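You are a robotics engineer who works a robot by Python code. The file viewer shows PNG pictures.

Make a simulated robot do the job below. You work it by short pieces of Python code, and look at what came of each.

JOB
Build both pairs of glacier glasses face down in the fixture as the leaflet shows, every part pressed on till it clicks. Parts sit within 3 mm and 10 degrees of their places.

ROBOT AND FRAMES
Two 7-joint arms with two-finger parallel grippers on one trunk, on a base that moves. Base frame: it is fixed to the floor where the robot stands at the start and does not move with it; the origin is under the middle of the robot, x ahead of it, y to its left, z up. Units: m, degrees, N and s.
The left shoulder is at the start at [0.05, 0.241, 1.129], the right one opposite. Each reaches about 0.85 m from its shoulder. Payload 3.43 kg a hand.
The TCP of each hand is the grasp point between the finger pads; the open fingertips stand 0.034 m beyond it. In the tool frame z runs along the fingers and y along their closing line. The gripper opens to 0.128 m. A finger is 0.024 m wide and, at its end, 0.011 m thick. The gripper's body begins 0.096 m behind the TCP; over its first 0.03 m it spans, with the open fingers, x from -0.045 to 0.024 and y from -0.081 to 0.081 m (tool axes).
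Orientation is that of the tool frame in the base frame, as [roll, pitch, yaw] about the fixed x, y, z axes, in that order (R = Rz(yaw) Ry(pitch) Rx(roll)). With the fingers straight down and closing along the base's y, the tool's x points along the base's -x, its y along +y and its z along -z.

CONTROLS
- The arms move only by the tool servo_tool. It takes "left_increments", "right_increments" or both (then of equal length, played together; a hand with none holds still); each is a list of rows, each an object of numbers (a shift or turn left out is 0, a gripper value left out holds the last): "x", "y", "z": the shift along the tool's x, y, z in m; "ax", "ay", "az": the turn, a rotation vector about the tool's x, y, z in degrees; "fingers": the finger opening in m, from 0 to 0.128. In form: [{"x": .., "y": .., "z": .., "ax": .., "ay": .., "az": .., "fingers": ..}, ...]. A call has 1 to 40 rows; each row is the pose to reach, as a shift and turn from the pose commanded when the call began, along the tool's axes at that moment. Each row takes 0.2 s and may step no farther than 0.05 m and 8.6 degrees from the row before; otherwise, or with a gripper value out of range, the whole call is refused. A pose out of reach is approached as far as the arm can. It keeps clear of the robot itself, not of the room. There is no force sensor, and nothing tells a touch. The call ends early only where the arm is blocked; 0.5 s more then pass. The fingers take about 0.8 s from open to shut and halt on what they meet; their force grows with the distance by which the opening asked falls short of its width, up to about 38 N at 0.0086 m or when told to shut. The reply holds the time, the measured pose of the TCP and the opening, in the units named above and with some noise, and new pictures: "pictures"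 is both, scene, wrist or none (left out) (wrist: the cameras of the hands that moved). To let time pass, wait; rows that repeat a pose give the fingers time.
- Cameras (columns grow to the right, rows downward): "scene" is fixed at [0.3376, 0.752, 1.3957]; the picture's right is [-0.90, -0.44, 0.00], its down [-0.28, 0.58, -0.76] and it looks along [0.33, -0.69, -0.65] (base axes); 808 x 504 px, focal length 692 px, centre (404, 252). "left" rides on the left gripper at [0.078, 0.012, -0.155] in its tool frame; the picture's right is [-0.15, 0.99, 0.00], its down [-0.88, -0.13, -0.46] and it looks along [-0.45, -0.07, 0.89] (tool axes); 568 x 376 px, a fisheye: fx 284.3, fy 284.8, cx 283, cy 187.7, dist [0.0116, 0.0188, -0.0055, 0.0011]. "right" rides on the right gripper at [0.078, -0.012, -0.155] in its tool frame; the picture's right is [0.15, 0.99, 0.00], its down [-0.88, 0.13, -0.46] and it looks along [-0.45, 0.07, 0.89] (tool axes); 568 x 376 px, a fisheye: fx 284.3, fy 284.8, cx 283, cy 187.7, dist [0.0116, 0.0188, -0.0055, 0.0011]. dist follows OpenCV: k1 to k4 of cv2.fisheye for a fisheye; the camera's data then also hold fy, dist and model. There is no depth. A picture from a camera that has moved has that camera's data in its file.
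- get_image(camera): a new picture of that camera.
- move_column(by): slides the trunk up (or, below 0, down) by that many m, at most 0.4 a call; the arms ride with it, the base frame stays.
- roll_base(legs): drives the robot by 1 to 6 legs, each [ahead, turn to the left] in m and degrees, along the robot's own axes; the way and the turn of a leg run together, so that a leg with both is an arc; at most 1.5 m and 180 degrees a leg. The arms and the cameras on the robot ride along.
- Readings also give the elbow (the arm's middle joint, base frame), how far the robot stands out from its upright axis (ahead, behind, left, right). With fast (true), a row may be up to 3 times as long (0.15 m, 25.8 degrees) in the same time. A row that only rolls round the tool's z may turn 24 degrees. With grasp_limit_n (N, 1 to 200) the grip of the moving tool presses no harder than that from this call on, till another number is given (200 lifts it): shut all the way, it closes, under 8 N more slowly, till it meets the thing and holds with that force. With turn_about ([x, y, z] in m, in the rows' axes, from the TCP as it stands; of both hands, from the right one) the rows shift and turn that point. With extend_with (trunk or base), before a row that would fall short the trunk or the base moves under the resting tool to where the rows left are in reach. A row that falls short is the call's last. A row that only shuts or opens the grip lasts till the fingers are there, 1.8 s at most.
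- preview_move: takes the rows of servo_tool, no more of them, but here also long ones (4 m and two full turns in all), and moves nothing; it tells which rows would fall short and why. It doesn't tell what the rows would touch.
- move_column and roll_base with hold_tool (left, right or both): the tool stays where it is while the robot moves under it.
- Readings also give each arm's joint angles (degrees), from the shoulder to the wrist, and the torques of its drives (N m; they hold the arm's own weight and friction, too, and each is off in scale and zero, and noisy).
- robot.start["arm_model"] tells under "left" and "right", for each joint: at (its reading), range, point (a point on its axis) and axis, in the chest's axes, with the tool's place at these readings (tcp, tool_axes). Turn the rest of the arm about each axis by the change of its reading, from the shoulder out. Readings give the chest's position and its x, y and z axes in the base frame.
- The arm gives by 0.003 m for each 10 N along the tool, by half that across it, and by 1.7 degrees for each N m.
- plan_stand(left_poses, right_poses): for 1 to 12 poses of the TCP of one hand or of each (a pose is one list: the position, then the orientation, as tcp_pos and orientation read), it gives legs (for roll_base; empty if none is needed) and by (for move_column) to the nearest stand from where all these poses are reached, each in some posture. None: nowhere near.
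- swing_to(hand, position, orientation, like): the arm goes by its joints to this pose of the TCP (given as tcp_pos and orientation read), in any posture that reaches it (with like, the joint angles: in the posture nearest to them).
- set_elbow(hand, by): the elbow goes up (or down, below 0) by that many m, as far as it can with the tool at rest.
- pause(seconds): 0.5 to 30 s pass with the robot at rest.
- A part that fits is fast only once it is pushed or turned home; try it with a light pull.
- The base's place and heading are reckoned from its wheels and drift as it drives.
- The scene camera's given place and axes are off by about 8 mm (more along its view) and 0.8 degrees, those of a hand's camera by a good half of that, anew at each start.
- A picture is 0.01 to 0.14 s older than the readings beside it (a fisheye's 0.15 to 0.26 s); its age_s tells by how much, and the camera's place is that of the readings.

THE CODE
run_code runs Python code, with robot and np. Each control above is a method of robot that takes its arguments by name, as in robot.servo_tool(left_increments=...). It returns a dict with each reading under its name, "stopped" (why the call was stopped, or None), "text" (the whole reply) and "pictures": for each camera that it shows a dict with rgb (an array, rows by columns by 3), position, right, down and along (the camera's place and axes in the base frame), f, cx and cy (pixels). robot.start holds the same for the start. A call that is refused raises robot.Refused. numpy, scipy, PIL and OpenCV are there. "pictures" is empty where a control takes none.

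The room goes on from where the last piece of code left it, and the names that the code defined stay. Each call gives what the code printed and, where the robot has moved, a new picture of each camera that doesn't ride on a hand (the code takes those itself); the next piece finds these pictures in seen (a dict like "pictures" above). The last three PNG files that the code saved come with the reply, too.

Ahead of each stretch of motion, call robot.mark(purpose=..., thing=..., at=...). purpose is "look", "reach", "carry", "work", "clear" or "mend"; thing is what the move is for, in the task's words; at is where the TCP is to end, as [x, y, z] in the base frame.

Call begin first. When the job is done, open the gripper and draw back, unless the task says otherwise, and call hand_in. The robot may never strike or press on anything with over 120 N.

Request:
begin()

```text
The code runs in /workdir/runs/start0.
t: 0.0
left_tcp_pos: [0.4397, 0.3286, 1.0758]
left_orientation: [-179.9, -0.1, -179.9]
left_gripper_width: 0.1279
left_joint angles: [-32.4, 129.9, 43.8, 95.8, 123.1, -90.4, 31.4]
left_joint torques: [10.5, 6.08, 5.11, -3.08, -0.08, -0.04, 0.09]
left_elbow: [0.173, 0.4693, 1.3006]
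right_tcp_pos: [0.3669, -0.0671, 1.0626]
right_orientation: [-179.9, 0.0, 179.9]
right_gripper_width: 0.128
right_joint angles: [101.7, 23.6, -70.9, 106.1, -72.3, 109.2, -92.7]
right_joint torques: [13.54, 0.58, 6.86, -1.9, 0.01, -0.16, 0.02]
right_elbow: [0.3335, -0.3493, 1.1943]
trunk travel left (down, up): [-0.3, 0.101]
robot x, y, heading: [0.0008, -0.0034, -0.0]
stands out: [0.486, 0.28, 0.544, 0.411]
chest position: [0.001, 0.0009, 1.1287]
chest axes: [[1.0, 0.0, 0.0], [0.0, 1.0, 0.0], [0.0, 0.0, 1.0]]
at 0 s; pictures: scene
```

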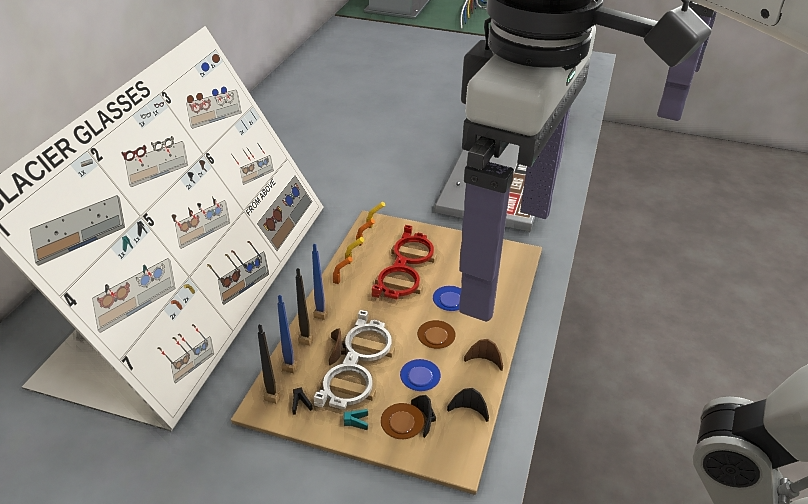

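```python
from PIL import Image
import json
print(robot.start.keys())
print(robot.start['arm_model'])
P={}
for c in ['scene','left','right']:
    r=robot.get_image(camera=c)
    p=r['pictures'][c]; P[c]=p
    print(c,{k:v for k,v in p.items() if k!='rgb'})
    im=Image.fromarray(p['rgb']); im=im.resize((im.width*2,im.height*2),Image.LANCZOS); im.save(c+'.png')
```

```text
dict_keys(['stopped', 'text', 't', 'left_tcp_pos', 'left_orientation', 'left_gripper_width', 'left_joint angles', 'left_joint torques', 'left_elbow', 'right_tcp_pos', 'right_orientation', 'right_gripper_width', 'right_joint angles', 'right_joint torques', 'right_elbow', 'trunk travel left (down, up)', 'robot x, y, heading', 'stands out', 'chest position', 'chest axes', 'pictures', 'arm_model'])
{'left': {'at': [-32.38, 129.94, 43.84, 95.8, 123.06, -90.38, 31.4], 'range': [[-66.0, 170.0], [-23.0, 147.0], [-147.0, 147.0], [2.0, 144.0], [-164.0, 164.0], [-115.0, 115.0], [-172.0, 172.0]], 'point': [[0.05, 0.1768, 0.0], [0.05, 0.2412, 0.0], [0.082, 0.3124, 0.0504], [0.1745, 0.4699, 0.1693], [0.2651, 0.4344, 0.1809], [0.4393, 0.3283, 0.1824], [0.4394, 0.3283, 0.1274]], 'axis': [[0.0, -1.0, 0.0], [0.8445, 0.0, -0.5355], [-0.3438, -0.7667, -0.5422], [0.2889, 0.4631, -0.8379], [-0.8542, 0.52, -0.0071], [-0.52, -0.8542, -0.0003], [-0.0006, -0.0001, 1.0]], 'slides': [False, False, False, False, False, False, False], 'tcp': [0.4395, 0.3283, -0.0536], 'tool_axes': [[-1.0, -0.0012, -0.0006], [-0.0012, 1.0, 0.0], [0.0006, 0.0001, -1.0]]}, 'right': {'at': [101.66, 23.61, -70.94, 106.08, -72.26, 109.21, -92.65], 'range': [[-66.0, 170.0], [-23.0, 147.0], [-147.0, 147.0], [2.0, 144.0], [-164.0, 164.0], [-115.0, 115.0], [-172.0, 172.0]], 'point': [[0.05, -0.1767, 0.0], [0.05, -0.2411, 0.0], [0.1335, -0.2784, 0.0172], [0.3343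, -0.348, 0.0653], [0.3575, -0.2604, 0.1027], [0.3665, -0.068, 0.17], [0.3665, -0.0679, 0.115]], 'axis': [[0.0, -1.0, 0.0], [0.2021, 0.0, -0.9794], [0.8974, -0.4005, 0.1852], [-0.3191, -0.2993, 0.8992], [0.0443, 0.9431, 0.3296], [-0.9989, 0.0469, -0.0001], [0.0001, 0.0005, -1.0]], 'slides': [False, False, False, False, False, False, False], 'tcp': [0.3665, -0.0678, -0.066], 'tool_axes': [[-1.0, 0.0006, -0.0001], [0.0006, 1.0, 0.0005], [0.0001, 0.0005, -1.0]]}}
scene {'position': array([0.3376, 0.752 , 1.3957]), 'right': array([-0.8996, -0.4368,  0.    ]), 'down': array([-0.2831,  0.583 , -0.7616]), 'along': array([ 0.3326, -0.6851, -0.6481]), 'f': 692.4, 'cx': 404.0, 'cy': 252.0, 'age_s': 0.092}
left {'position': array([0.3631, 0.3392, 1.2303]), 'right': array([1.453e-01, 9.894e-01, 1.000e-04]), 'down': array([ 0.8806, -0.1293,  0.4559]), 'along': array([ 0.4511, -0.066 , -0.8901]), 'f': 284.3, 'cx': 283.0, 'cy': 187.7, 'fy': 284.8, 'dist': array([ 0.0116,  0.0188, -0.0055,  0.0011]), 'model': 'fisheye', 'age_s': 0.209}
right {'position': array([ 0.2898, -0.0784,  1.2194]), 'right': array([-0.1468,  0.9892,  0.0012]), 'down': array([0.8805, 0.1302, 0.456 ]), 'along': array([ 0.4508,  0.068 , -0.8901]), 'f': 284.3, 'cx': 283.0, 'cy': 187.7, 'fy': 284.8, 'dist': array([ 0.0116,  0.0188, -0.0055,  0.0011]), 'model': 'fisheye', 'age_s': 0.185}
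at 0 s; pictures: scene.png, left.png, right.png
```

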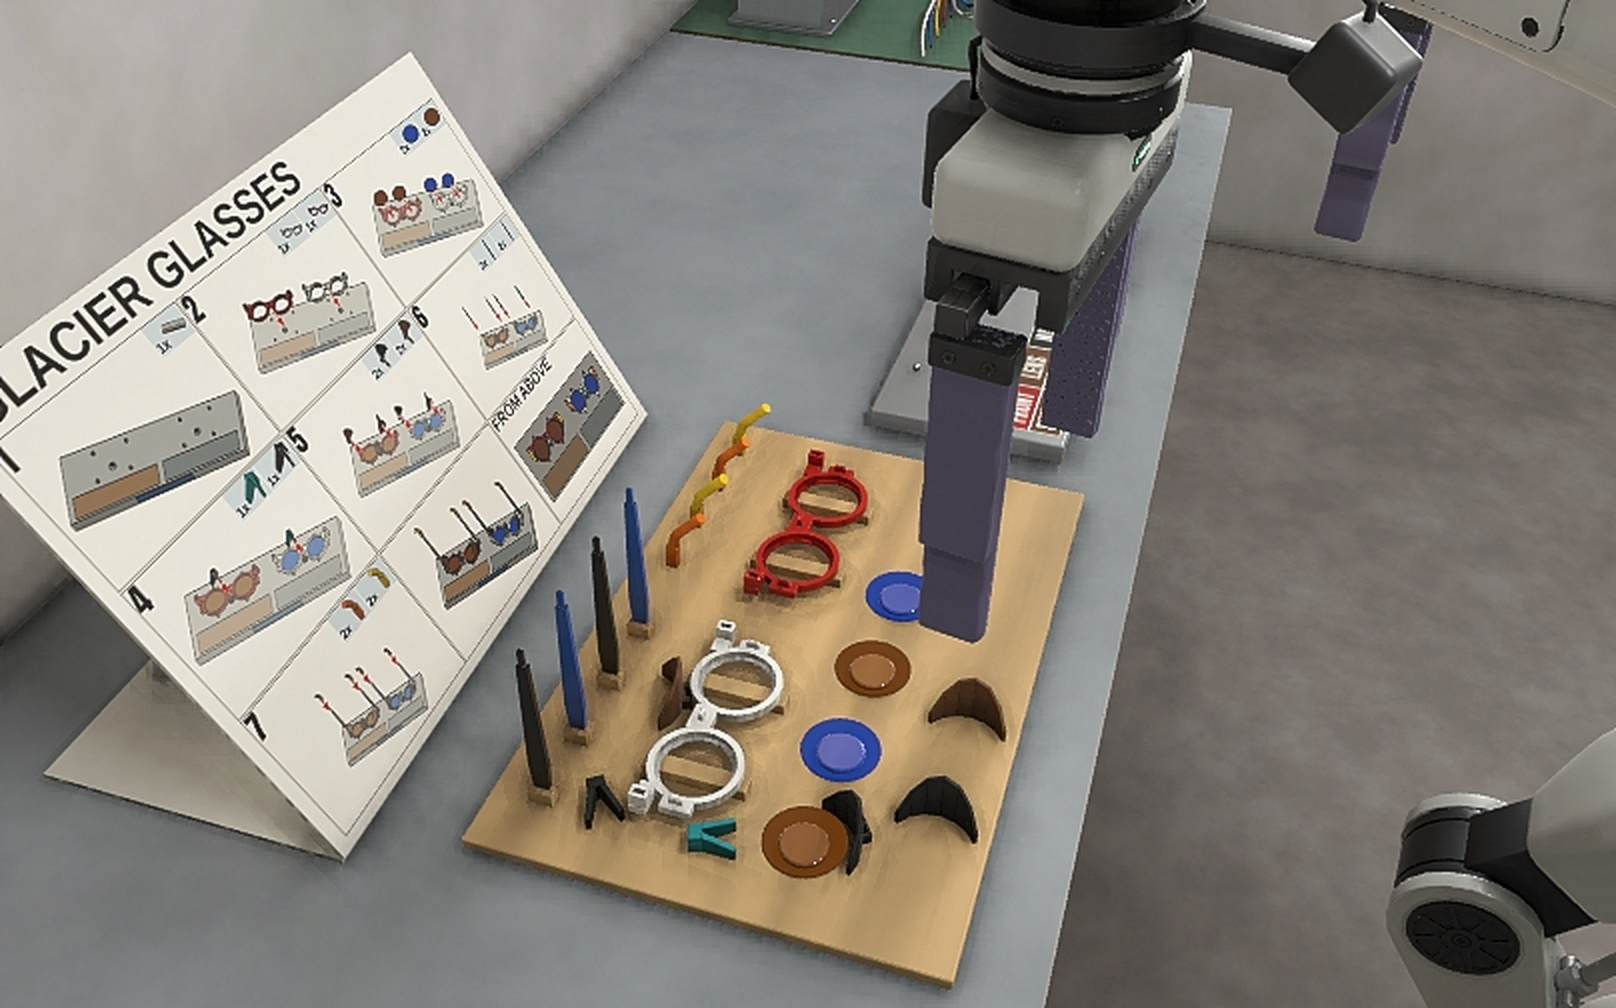

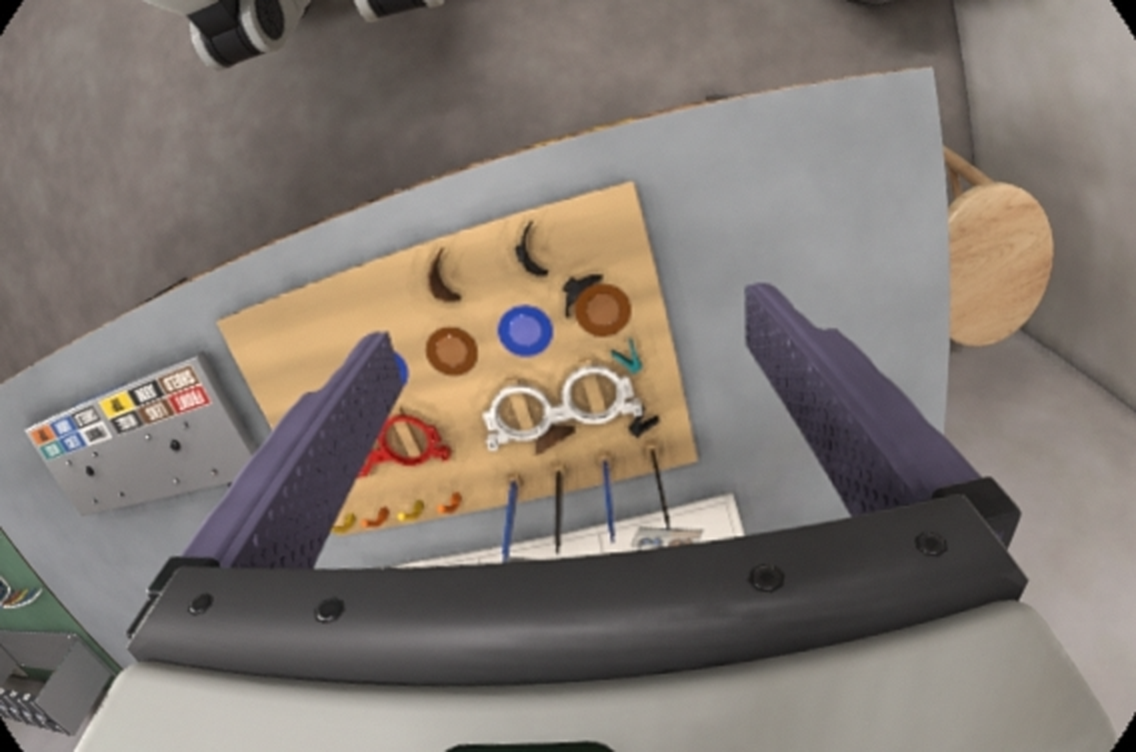

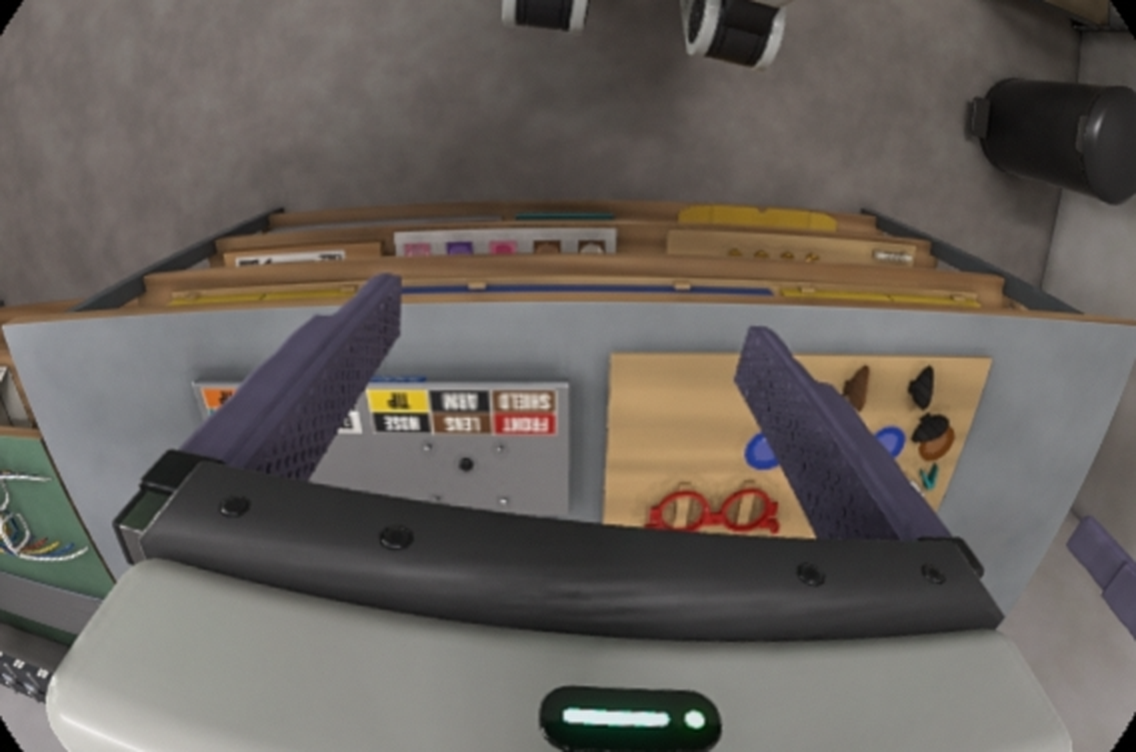

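```python
import cv2
def avg(c,n=8):
    A=[];p=None
    for i in range(n):
        p=robot.get_image(camera=c)['pictures'][c]; A.append(p['rgb'].astype(np.float32))
    p=dict(p); p['rgb']=np.mean(A,0); p['std']=np.std(A,0).mean()
    return p
S0=avg('scene',12); print(S0['std'])
L0=avg('left',8); R0=avg('right',8)
def save(a,name,s=1):
    a=np.clip(a,0,255).astype(np.uint8)
    if s!=1: a=cv2.resize(a,None,fx=s,fy=s,interpolation=cv2.INTER_CUBIC)
    Image.fromarray(a).save(name)
def crop(p,x0,y0,x1,y1,s,name):
    a=p['rgb'] if isinstance(p,dict) else p
    save(a[y0:y1,x0:x1].astype(np.float32),name,s)
# leaflet corners: top right (205,26.5), bottom right (323.5,207), bottom left (172.5,430), top-left off-screen
src=np.float32([[205,26.5],[323.5,207],[172.5,430],[-47,196]])
W,H=1800,1300
dst=np.float32([[W,0],[W,H],[0,H],[0,0]])
M=cv2.getPerspectiveTransform(src,dst)
save(cv2.warpPerspective(S0['rgb'],M,(W,H),flags=cv2.INTER_LANCZOS4),'leaf.png')
crop(S0,220,180,560,500,4,'tray.png')
```

```text
0.71437675
at 0 s; pictures: leaf.png, tray.png
```

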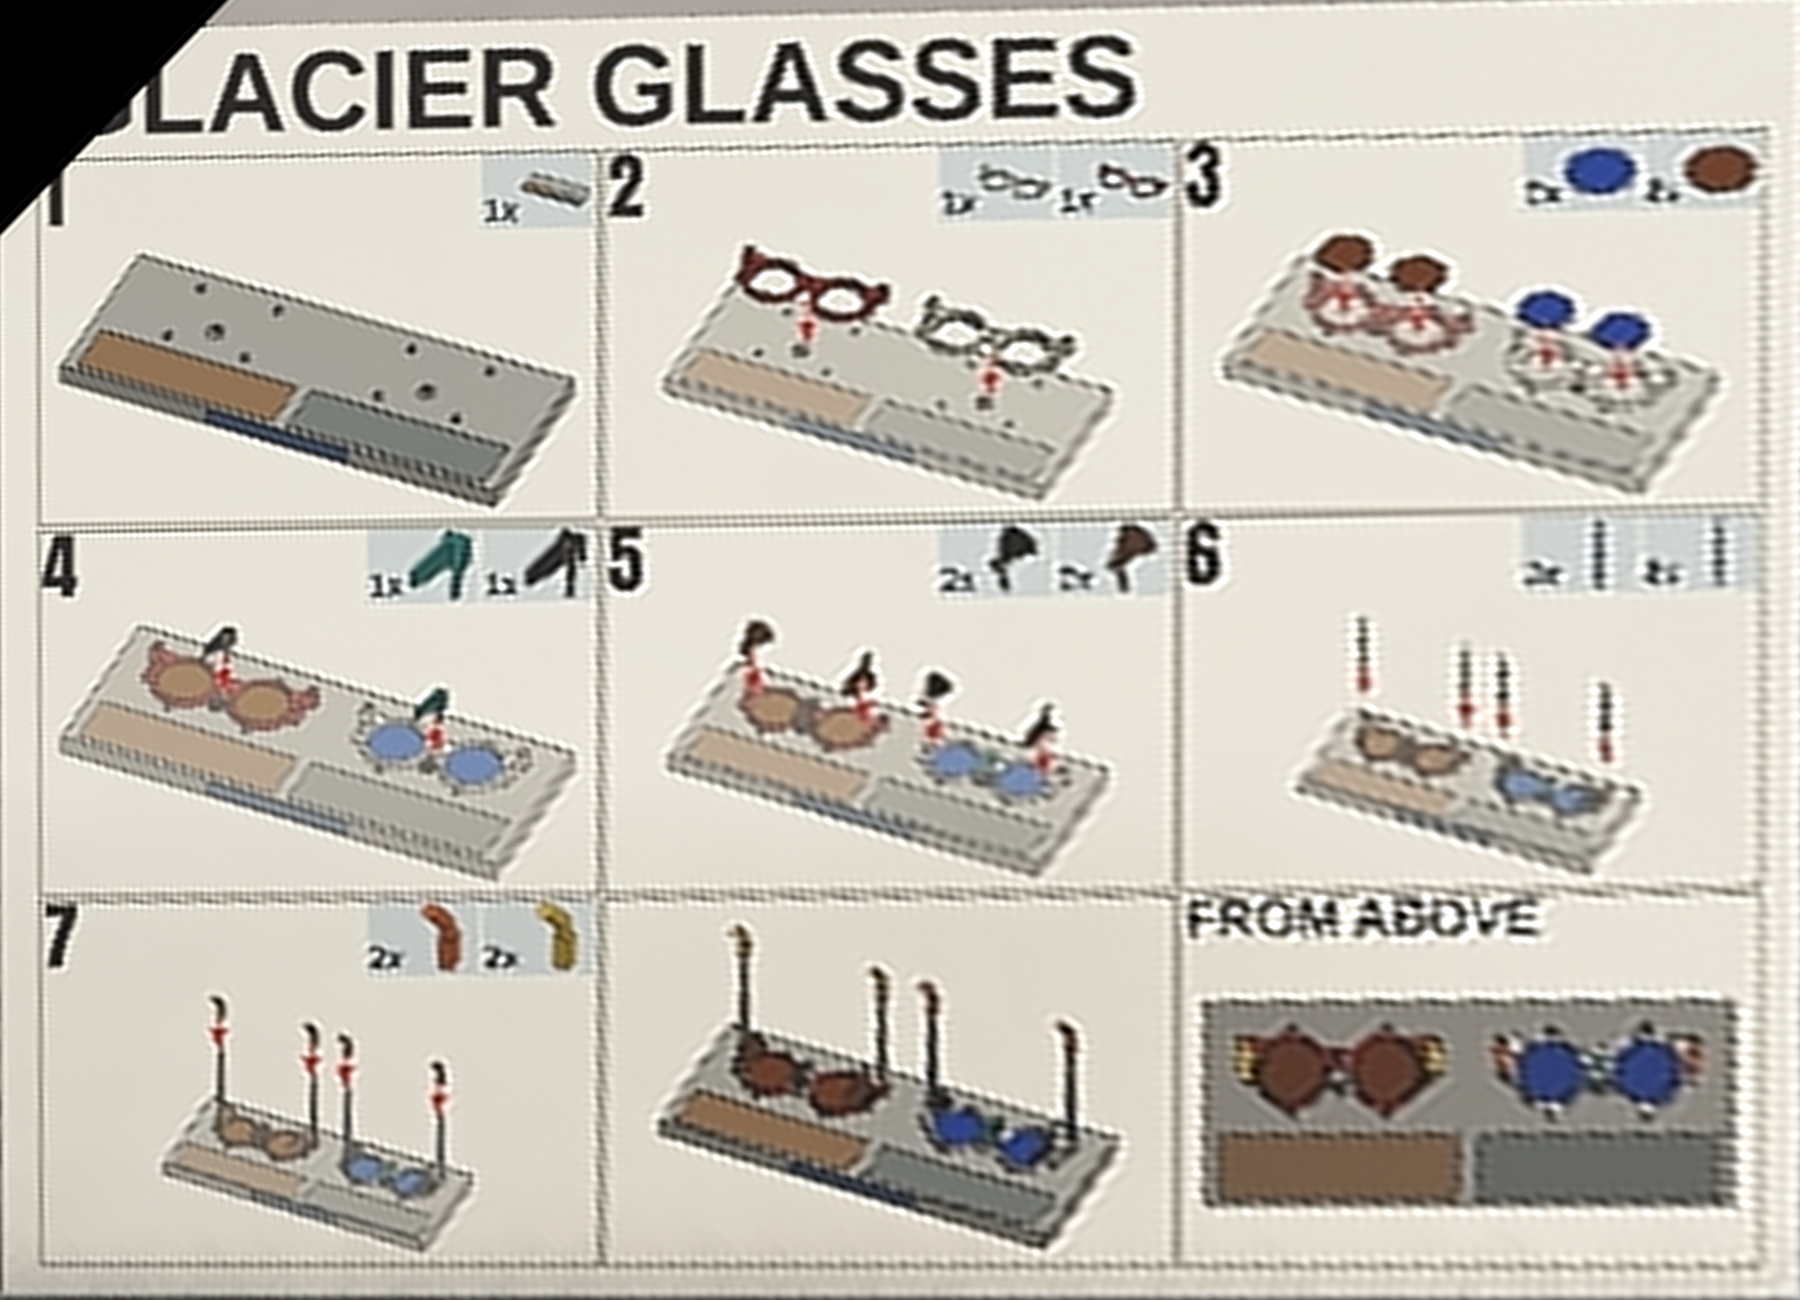

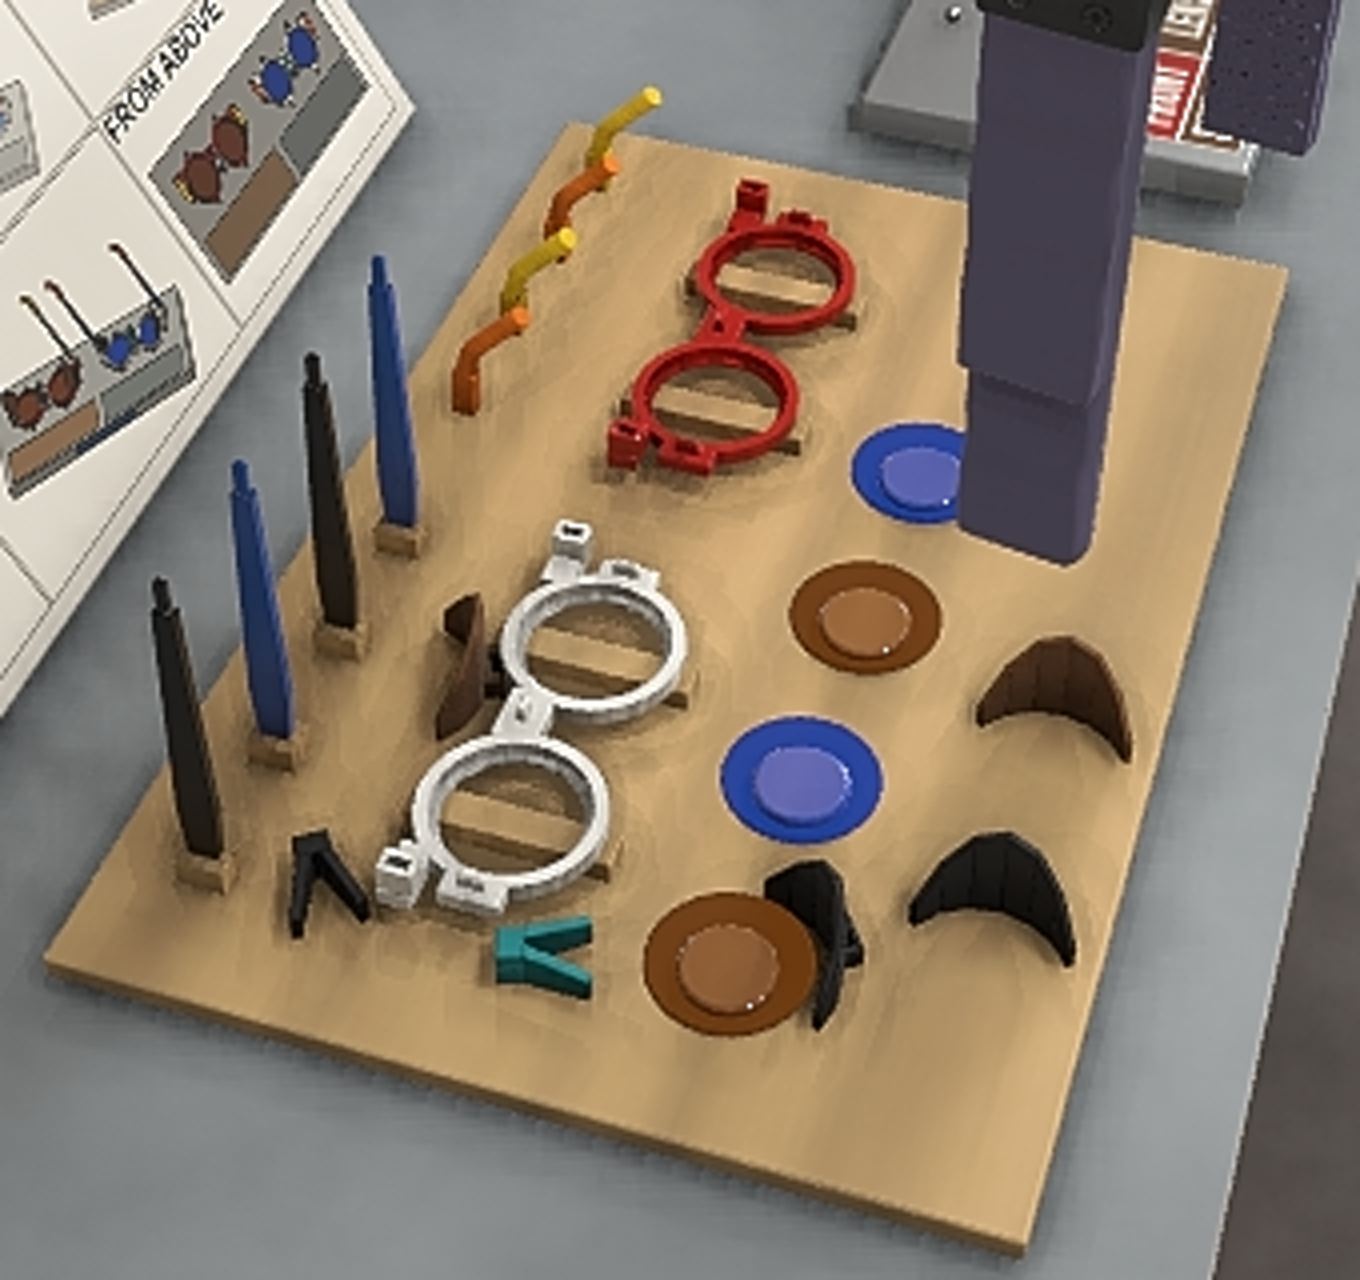

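```python
from scipy.spatial.transform import Rotation as Rot
from scipy.optimize import least_squares
def camR(p):
    R=np.array([p['right'],p['down'],p['along']],float).T
    U,_,Vt=np.linalg.svd(R); return U@Vt
def proj(p,X):
    X=np.asarray(X,float); Xc=(X-p['position'])@camR(p)
    if p.get('model')=='fisheye':
        r=np.hypot(Xc[...,0],Xc[...,1]); th=np.arctan2(r,Xc[...,2]); k=p['dist']
        td=th*(1+k[0]*th**2+k[1]*th**4+k[2]*th**6+k[3]*th**8); s=td/np.maximum(r,1e-12)
        return np.stack([p['cx']+p['f']*Xc[...,0]*s,p['cy']+p['fy']*Xc[...,1]*s],-1)
    return np.stack([p['cx']+p['f']*Xc[...,0]/Xc[...,2],p['cy']+p['f']*Xc[...,1]/Xc[...,2]],-1)
def ray(p,uv):
    uv=np.asarray(uv,float)
    if p.get('model')=='fisheye':
        x=(uv[...,0]-p['cx'])/p['f']; y=(uv[...,1]-p['cy'])/p['fy']; td=np.hypot(x,y); th=td.copy() if hasattr(td,'copy') else td; k=p['dist']
        for i in range(12): th=td/(1+k[0]*th**2+k[1]*th**4+k[2]*th**6+k[3]*th**8)
        s=np.sin(th)/np.maximum(td,1e-12); d=np.stack([x*s,y*s,np.cos(th)],-1)
    else:
        d=np.stack([(uv[...,0]-p['cx'])/p['f'],(uv[...,1]-p['cy'])/p['f'],np.ones_like(uv[...,0])],-1); d=d/np.linalg.norm(d,axis=-1,keepdims=True)
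    return d@camR(p).T
def onz(p,uv,z):
    d=ray(p,uv); t=(z-p['position'][2])/d[...,2]; return p['position']+d*t[...,None]
def tri(obs):
    A=np.zeros((3,3));b=np.zeros(3)
    for p,uv in obs:
        d=ray(p,uv); Q=np.eye(3)-np.outer(d,d); A+=Q; b+=Q@p['position']
    X=np.linalg.solve(A,b); return X,[np.round(proj(p,X)-uv,1) for p,uv in obs]
def gcrop(p,x0,y0,x1,y1,s,name=None,step=10,gain=1,gamma=1,pts=None):
    a=p['rgb'].astype(np.float32)
    Mx=np.float32([[s,0,-x0*s],[0,s,-y0*s]])
    b=cv2.warpAffine(a,Mx,(int((x1-x0)*s),int((y1-y0)*s)),flags=cv2.INTER_CUBIC)
    b=np.clip(255*(np.clip(b*gain,0,255)/255)**gamma,0,255).astype(np.uint8).copy()
    if step:
        for x in range(int(np.ceil(x0/step))*step,int(x1),step):
            X=int((x-x0)*s); cv2.line(b,(X,0),(X,8),(255,255,0),1); cv2.putText(b,str(x),(X-12,20),0,0.4,(255,255,0),1)
            for y in range(int(np.ceil(y0/step))*step,int(y1),step):
                cv2.circle(b,(X,int((y-y0)*s)),1,(0,255,255),-1)
        for y in range(int(np.ceil(y0/step))*step,int(y1),step):
            Y=int((y-y0)*s); cv2.line(b,(0,Y),(8,Y),(255,255,0),1); cv2.putText(b,str(y),(10,Y+4),0,0.4,(255,255,0),1)
    if pts is not None:
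        for uv in np.reshape(pts,(-1,2)):
            cv2.circle(b,(int(round((uv[0]-x0)*s*16)),int(round((uv[1]-y0)*s*16))),20,(0,255,0),-1,cv2.LINE_AA,4)
    if name: Image.fromarray(b).save(name)
    return b
gcrop(L0,0,80,360,290,5,'a.png',20)
gcrop(R0,80,160,510,290,4,'b.png',20)
gcrop(S0,220,140,560,500,4,'c.png',20)
```

```text
at 0 s; pictures: a.png, b.png, c.png
```

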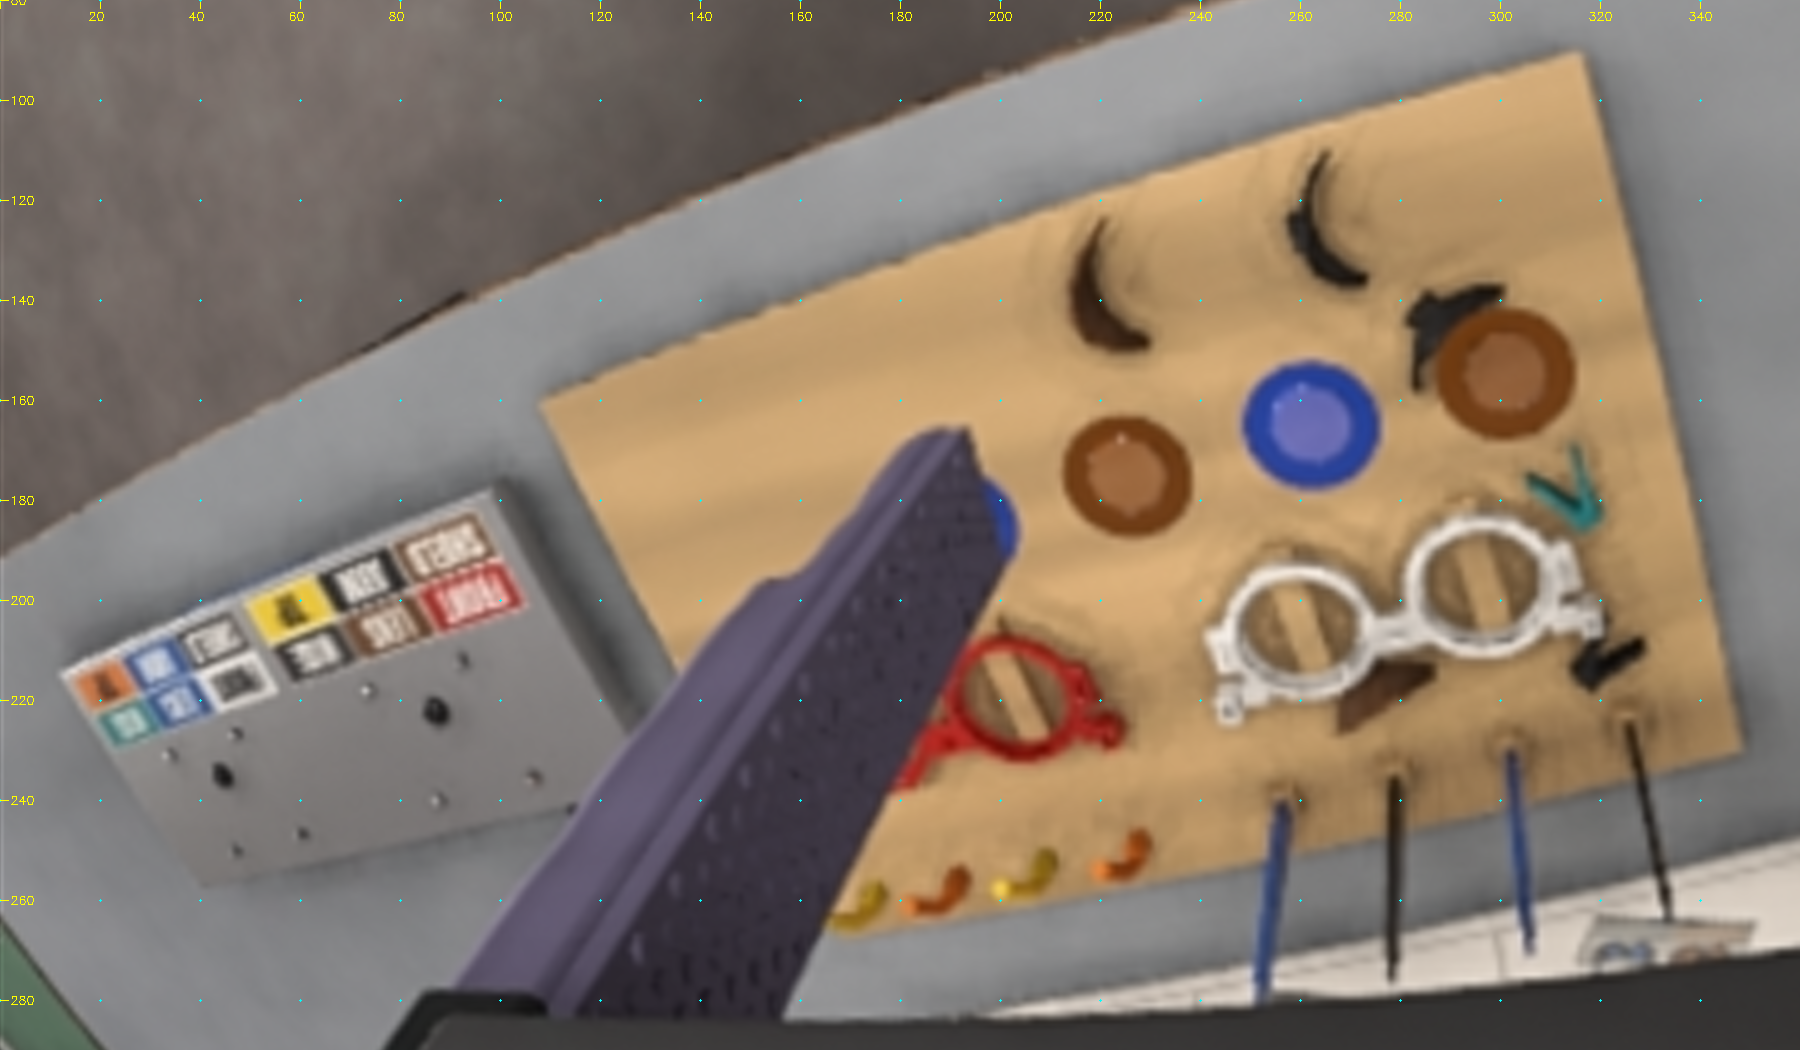

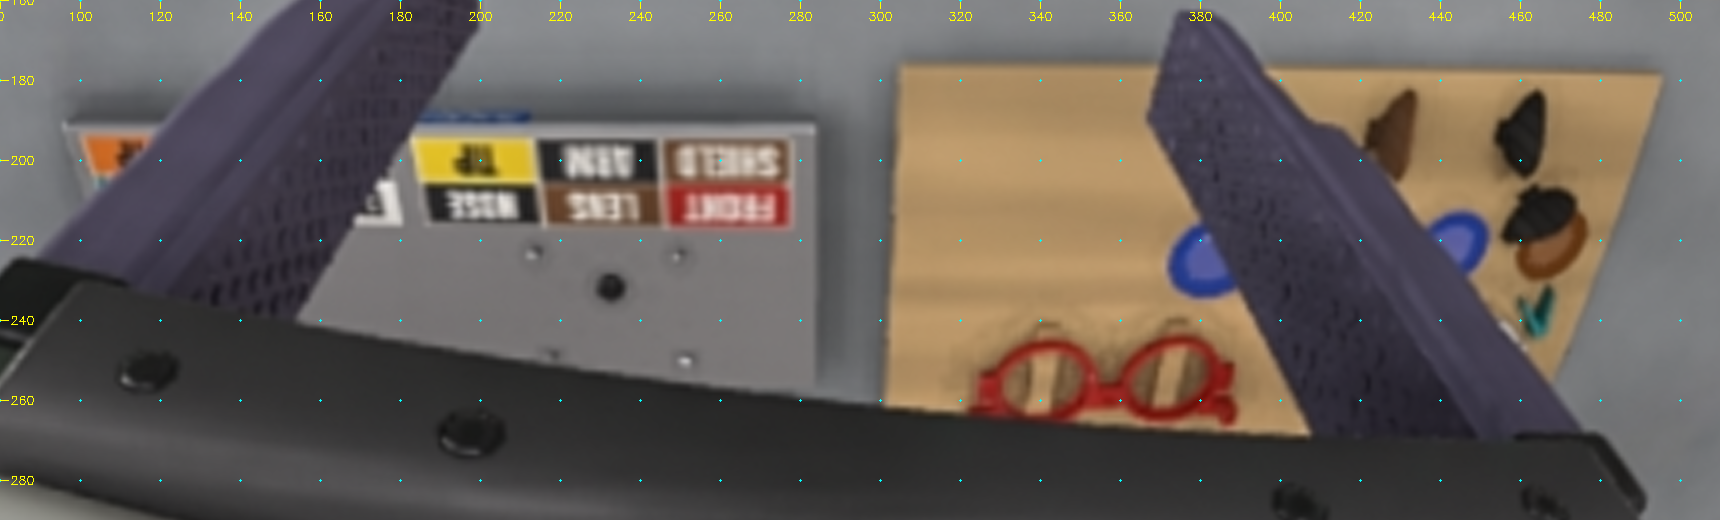

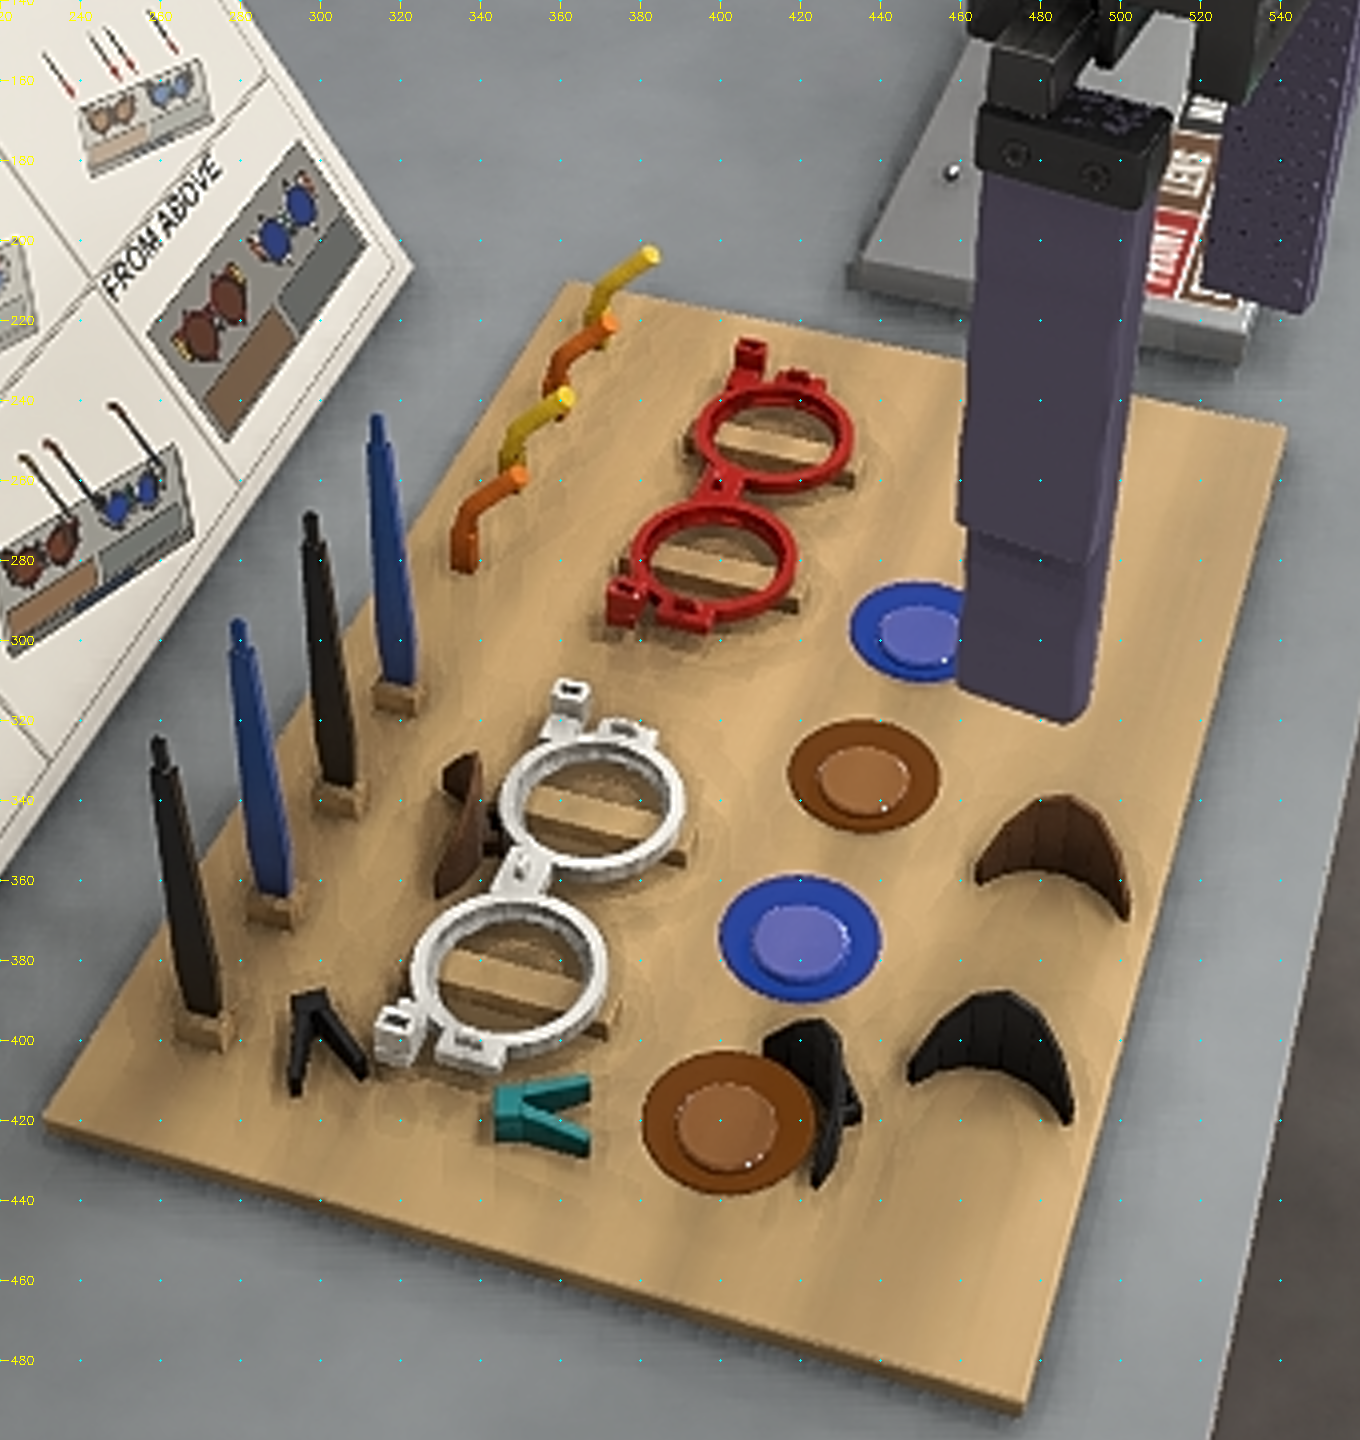

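```python
obs={
'tray_nr':[(S0,(541.3,247)),(L0,(108,161)),(R0,(305,176.3))],
'tray_nl':[(S0,(475.8,491)),(L0,(316.3,90.3)),(R0,(495.5,178.5))],
'tray_fl':[(S0,(231,418.5)),(L0,(348.5,230))],
'lens_b2':[(S0,(420,374.5)),(L0,(262.3,165))],
'lens_br1':[(S0,(436,334)),(L0,(225.5,175.3))],
'lens_br2':[(S0,(402,420.5)),(L0,(301.2,154.7))],
'lens_b1':[(S0,(450.5,298)),(R0,(382.5,225))],
'whingeL':[(S0,(319.3,395.3)),(L0,(318,203.5))],
'whingeR':[(S0,(362.7,312.5)),(L0,(245.6,222))],
'rhingeL':[(S0,(376.5,287)),(L0,(221.6,226)),(R0,(386.5,263.5))],
'arm1':[(S0,(259.5,324.5)),(L0,(333.8,263.5))],
'arm2':[(S0,(279.5,295)),(L0,(306,270))],
'arm3':[(S0,(297.5,268.5)),(L0,(278.3,276))],
'tip1':[(S0,(349.7,259)),(L0,(220.2,254))],
'tip2':[(S0,(361.3,239.5)),(L0,(200,257.8))],
'tip3':[(S0,(371.8,221)),(L0,(181.5,261.3))],
'peg1':[(L0,(87.3,222.3)),(R0,(232.7,231.8))],
'pinA':[(L0,(92.5,212)),(R0,(250,223.8))],
'pinB':[(L0,(73.5,218)),(R0,(213.5,223.3))],
'pinC':[(L0,(106.5,235.3)),(R0,(251.3,250)),(S0,(458,183))],
'fix_nl':[(L0,(99,177.7)),(R0,(283.8,192))],
}
for k,o in obs.items():
    X,e=tri(o); print(k,X.round(4),e)
```

```text
tray_nr [ 0.488  -0.0124  0.7733] [array([ 3.4, -5.1]), array([ 5. , -0.6]), array([-1.4, -0.3])]
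tray_nl [0.4303 0.3885 0.7763] [array([ 4.8, -1.7]), array([ 3.6, -0. ]), array([-1.9,  0.8])]
tray_fl [0.7088 0.4225 0.769 ] [array([-1.2, -1.4]), array([ 0.1, -1. ])]
lens_b2 [0.5487 0.2749 0.765 ] [array([-0.1, -0.1]), array([-0. , -0.1])]
lens_br1 [0.5604 0.2031 0.7591] [array([-0.4, -0.3]), array([-0. , -0.4])]
lens_br2 [0.5375 0.3454 0.7705] [array([-0.1, -0. ]), array([-0., -0.])]
lens_b1 [0.5615 0.1582 0.7826] [array([-0.8, -0.8]), array([ 0.2, -0.7])]
whingeL [0.6292 0.3646 0.7853] [array([-0.4, -0.4]), array([ 0. , -0.3])]
whingeR [0.653  0.2242 0.7772] [array([-1.2, -1.4]), array([ 0.1, -1.2])]
rhingeL [0.6454 0.1894 0.7986] [array([ 2.8, -3.6]), array([ 4. , -0.2]), array([-1.4, -0.6])]
arm1 [0.6849 0.3763 0.885 ] [array([-1.4, -2.1]), array([ 0.2, -1.6])]
arm2 [0.692  0.3298 0.8839] [array([-1.5, -2.4]), array([ 0.2, -1.8])]
arm3 [0.7004 0.2823 0.8814] [array([-1.7, -3. ]), array([ 0.4, -2.2])]
tip1 [0.7052 0.1632 0.8005] [array([-1.6, -2.5]), array([ 0.3, -1.9])]
tip2 [0.7142 0.1155 0.796 ] [array([-1.6, -2.8]), array([ 0.4, -2.1])]
tip3 [0.7229 0.0686 0.7927] [array([-1.5, -2.9]), array([ 0.5, -2.1])]
peg1 [ 0.6019 -0.1238  0.8035] [array([-0. ,  0.4]), array([ 0.1, -0.4])]
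pinA [ 0.5788 -0.0938  0.8038] [array([-0. ,  0.5]), array([ 0.2, -0.5])]
pinB [ 0.5875 -0.1594  0.8044] [array([-0.1,  0.7]), array([ 0.2, -0.8])]
pinC [ 0.6485 -0.0886  0.7883] [array([ 4.3, -0.1]), array([-0.7, -1.8]), array([ 2.5, -5.5])]
fix_nl [ 0.5104 -0.0435  0.7971] [array([-0. ,  0.5]), array([ 0.2, -0.6])]
at 0 s; pictures: none, as the robot has not moved
```

```python
def TR(r,h): return np.array(r[h+'_tcp_pos'],float),Rot.from_euler('xyz',r[h+'_orientation'],degrees=True).as_matrix()
for h in ['left','right']:
    A=[]
    for i in range(10):
        r=robot.get_image(camera=h); p=r['pictures'][h]
        if i==0: print(r.keys()); print(r['text'])
        if h+'_tcp_pos' in r:
            t,R=TR(r,h)
            A.append(np.r_[t,r[h+'_orientation'],p['position'],R.T@(p['position']-t),R.T@p['along']])
        else: A.append(np.r_[p['position'],p['along'],p['right']])
    A=np.array(A); np.set_printoptions(linewidth=200,suppress=True,precision=4); print(A)
```

```text
dict_keys(['stopped', 'text', 'taken', 'pictures'])
taken
[[ 0.3631  0.3392  1.2303  0.4511 -0.066  -0.8901  0.1453  0.9894  0.0001]
 [ 0.3631  0.3392  1.2303  0.4511 -0.066  -0.8901  0.1453  0.9894  0.0001]
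 [ 0.3631  0.3392  1.2303  0.4511 -0.066  -0.8901  0.1453  0.9894  0.0001]
 [ 0.3631  0.3392  1.2303  0.4511 -0.066  -0.8901  0.1453  0.9894  0.0001]
 [ 0.3631  0.3392  1.2303  0.4511 -0.066  -0.8901  0.1453  0.9894  0.0001]
 [ 0.3631  0.3392  1.2303  0.4511 -0.066  -0.8901  0.1453  0.9894  0.0001]
 [ 0.3631  0.3392  1.2303  0.4511 -0.066  -0.8901  0.1453  0.9894  0.0001]
 [ 0.3631  0.3392  1.2303  0.4511 -0.066  -0.8901  0.1453  0.9894  0.0001]
 [ 0.3631  0.3392  1.2303  0.4511 -0.066  -0.8901  0.1453  0.9894  0.0001]
 [ 0.3631  0.3392  1.2303  0.4511 -0.066  -0.8901  0.1453  0.9894  0.0001]]
dict_keys(['stopped', 'text', 'taken', 'pictures'])
taken
[[ 0.2898 -0.0784  1.2194  0.4508  0.068  -0.8901 -0.1468  0.9892  0.0012]
 [ 0.2898 -0.0784  1.2194  0.4508  0.068  -0.8901 -0.1468  0.9892  0.0012]
 [ 0.2898 -0.0784  1.2194  0.4508  0.068  -0.8901 -0.1468  0.9892  0.0012]
 [ 0.2898 -0.0784  1.2194  0.4508  0.068  -0.8901 -0.1468  0.9892  0.0012]
 [ 0.2898 -0.0784  1.2194  0.4508  0.068  -0.8901 -0.1468  0.9892  0.0012]
 [ 0.2898 -0.0784  1.2194  0.4508  0.068  -0.8901 -0.1468  0.9892  0.0012]
 [ 0.2898 -0.0784  1.2194  0.4508  0.068  -0.8901 -0.1468  0.9892  0.0012]
 [ 0.2898 -0.0784  1.2194  0.4508  0.068  -0.8901 -0.1468  0.9892  0.0012]
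 [ 0.2898 -0.0784  1.2194  0.4508  0.068  -0.8901 -0.1468  0.9892  0.0012]
 [ 0.2898 -0.0784  1.2194  0.4508  0.068  -0.8901 -0.1468  0.9892  0.0012]]
at 0 s; pictures: none, as the robot has not moved
```

```python
def adj(p,d):
    q=dict(p); R=camR(p); R2=R@Rot.from_rotvec(np.radians(d[3:6])).as_matrix()
    q['position']=p['position']+R@np.asarray(d[:3])*1e-3; q['right'],q['down'],q['along']=R2.T; return q
cams=[S0,L0,R0]; names=[k for k in obs if k!='lens_b1']
X0=np.array([tri(obs[k])[0] for k in names])
def ci(p): return [i for i,c in enumerate(cams) if c is p][0]
def res(x):
    C=[adj(c,x[6*i:6*i+6]) for i,c in enumerate(cams)]; X=dict(zip(names,x[18:].reshape(-1,3))); r=[]
    for k in names:
        for p,uv in obs[k]: r+=list((proj(C[ci(p)],X[k])-uv)/0.5)
    r+=list(x[0:6]/np.array([5,5,8,.5,.5,.5]))+list(x[6:12]/np.array([3,3,4,.3,.3,.3]))+list(x[12:18]/np.array([3,3,4,.3,.3,.3]))
    for grp in [['tray_nr','tray_nl','tray_fl'],['lens_b2','lens_br1','lens_br2'],['whingeL','whingeR','rhingeL'],['arm1','arm2','arm3'],['tip1','tip2','tip3'],['pinA','pinB','pinC']]:
        z=np.array([X[k][2] for k in grp]); r+=list((z-z.mean())/0.0005)
    return np.array(r)
s=least_squares(res,np.r_[np.zeros(18),X0.ravel()],x_scale=np.r_[np.ones(18),np.ones(X0.size)*1e-3],loss='soft_l1')
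print(s.x[:18].reshape(3,6),np.sqrt(np.mean(s.fun**2)))
for k,X in zip(names,s.x[18:].reshape(-1,3)): print(k,X)
S0a,L0a,R0a=[adj(c,s.x[6*i:6*i+6]) for i,c in enumerate(cams)]
def ortho(p,x0,x1,y0,y1,z,res=0.0005,name=None,step=0.05,gamma=1):
    # picture as the robot sees it: up = +x, left = +y
    xs=np.arange(x1,x0,-res); ys=np.arange(y1,y0,-res)
    G=np.stack(np.broadcast_arrays(xs[:,None],ys[None,:],z),-1); uv=proj(p,G).astype(np.float32)
    b=cv2.remap(p['rgb'].astype(np.float32),uv[...,0],uv[...,1],cv2.INTER_CUBIC)
    b=(255*(np.clip(b,0,255)/255)**gamma).astype(np.uint8).copy()
    if step:
        for x in np.arange(np.ceil(x0/step)*step,x1,step):
            Y=int(round((x1-x)/res)); cv2.putText(b,'%.3f'%x,(2,Y+4),0,0.4,(255,255,0),1)
            for y in np.arange(np.ceil(y0/step)*step,y1,step):
                cv2.circle(b,(int(round((y1-y)/res)),Y),1,(0,255,255),-1)
        for y in np.arange(np.ceil(y0/step)*step,y1,step):
            cv2.putText(b,'%.3f'%y,(int((y1-y)/res)-20,12),0,0.4,(255,255,0),1)
    if name: Image.fromarray(b).save(name)
    return b
zt=s.x[18:].reshape(-1,3)[0,2]
ortho(L0a,0.0,0.85,-0.6,0.7,zt,0.001,'a.png',0.1)
ortho(R0a,0.0,0.85,-0.6,0.7,zt,0.001,'b.png',0.1)
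```

```text
[[ 2.3352 -4.4688 -4.2263  0.6067  0.4667 -0.5187]
 [ 0.8645 -0.0704  1.1693  0.0815 -0.023  -0.2521]
 [-0.1429 -0.1608  1.2263 -0.0077  0.0185  0.4084]] 0.4388789996660834
tray_nr [ 0.483  -0.0121  0.7877]
tray_nl [0.4276 0.3822 0.7875]
tray_fl [0.6945 0.4189 0.7878]
lens_b2 [0.5357 0.28   0.7964]
lens_br1 [0.5449 0.2147 0.7964]
lens_br2 [0.5265 0.3455 0.7965]
whingeL [0.6157 0.3639 0.8088]
whingeR [0.6344 0.2328 0.8088]
rhingeL [0.6399 0.1858 0.8088]
arm1 [0.6713 0.3752 0.9019]
arm2 [0.6774 0.3306 0.902 ]
arm3 [0.6838 0.2861 0.9019]
tip1 [0.6839 0.1754 0.8313]
tip2 [0.6898 0.1335 0.8312]
tip3 [0.6961 0.0917 0.8312]
peg1 [ 0.6037 -0.1246  0.8009]
pinA [ 0.5805 -0.0945  0.8015]
pinB [ 0.5895 -0.1605  0.8015]
pinC [ 0.6411 -0.0873  0.8014]
fix_nl [ 0.5115 -0.0435  0.7958]
at 0 s; pictures: a.png, b.png
```

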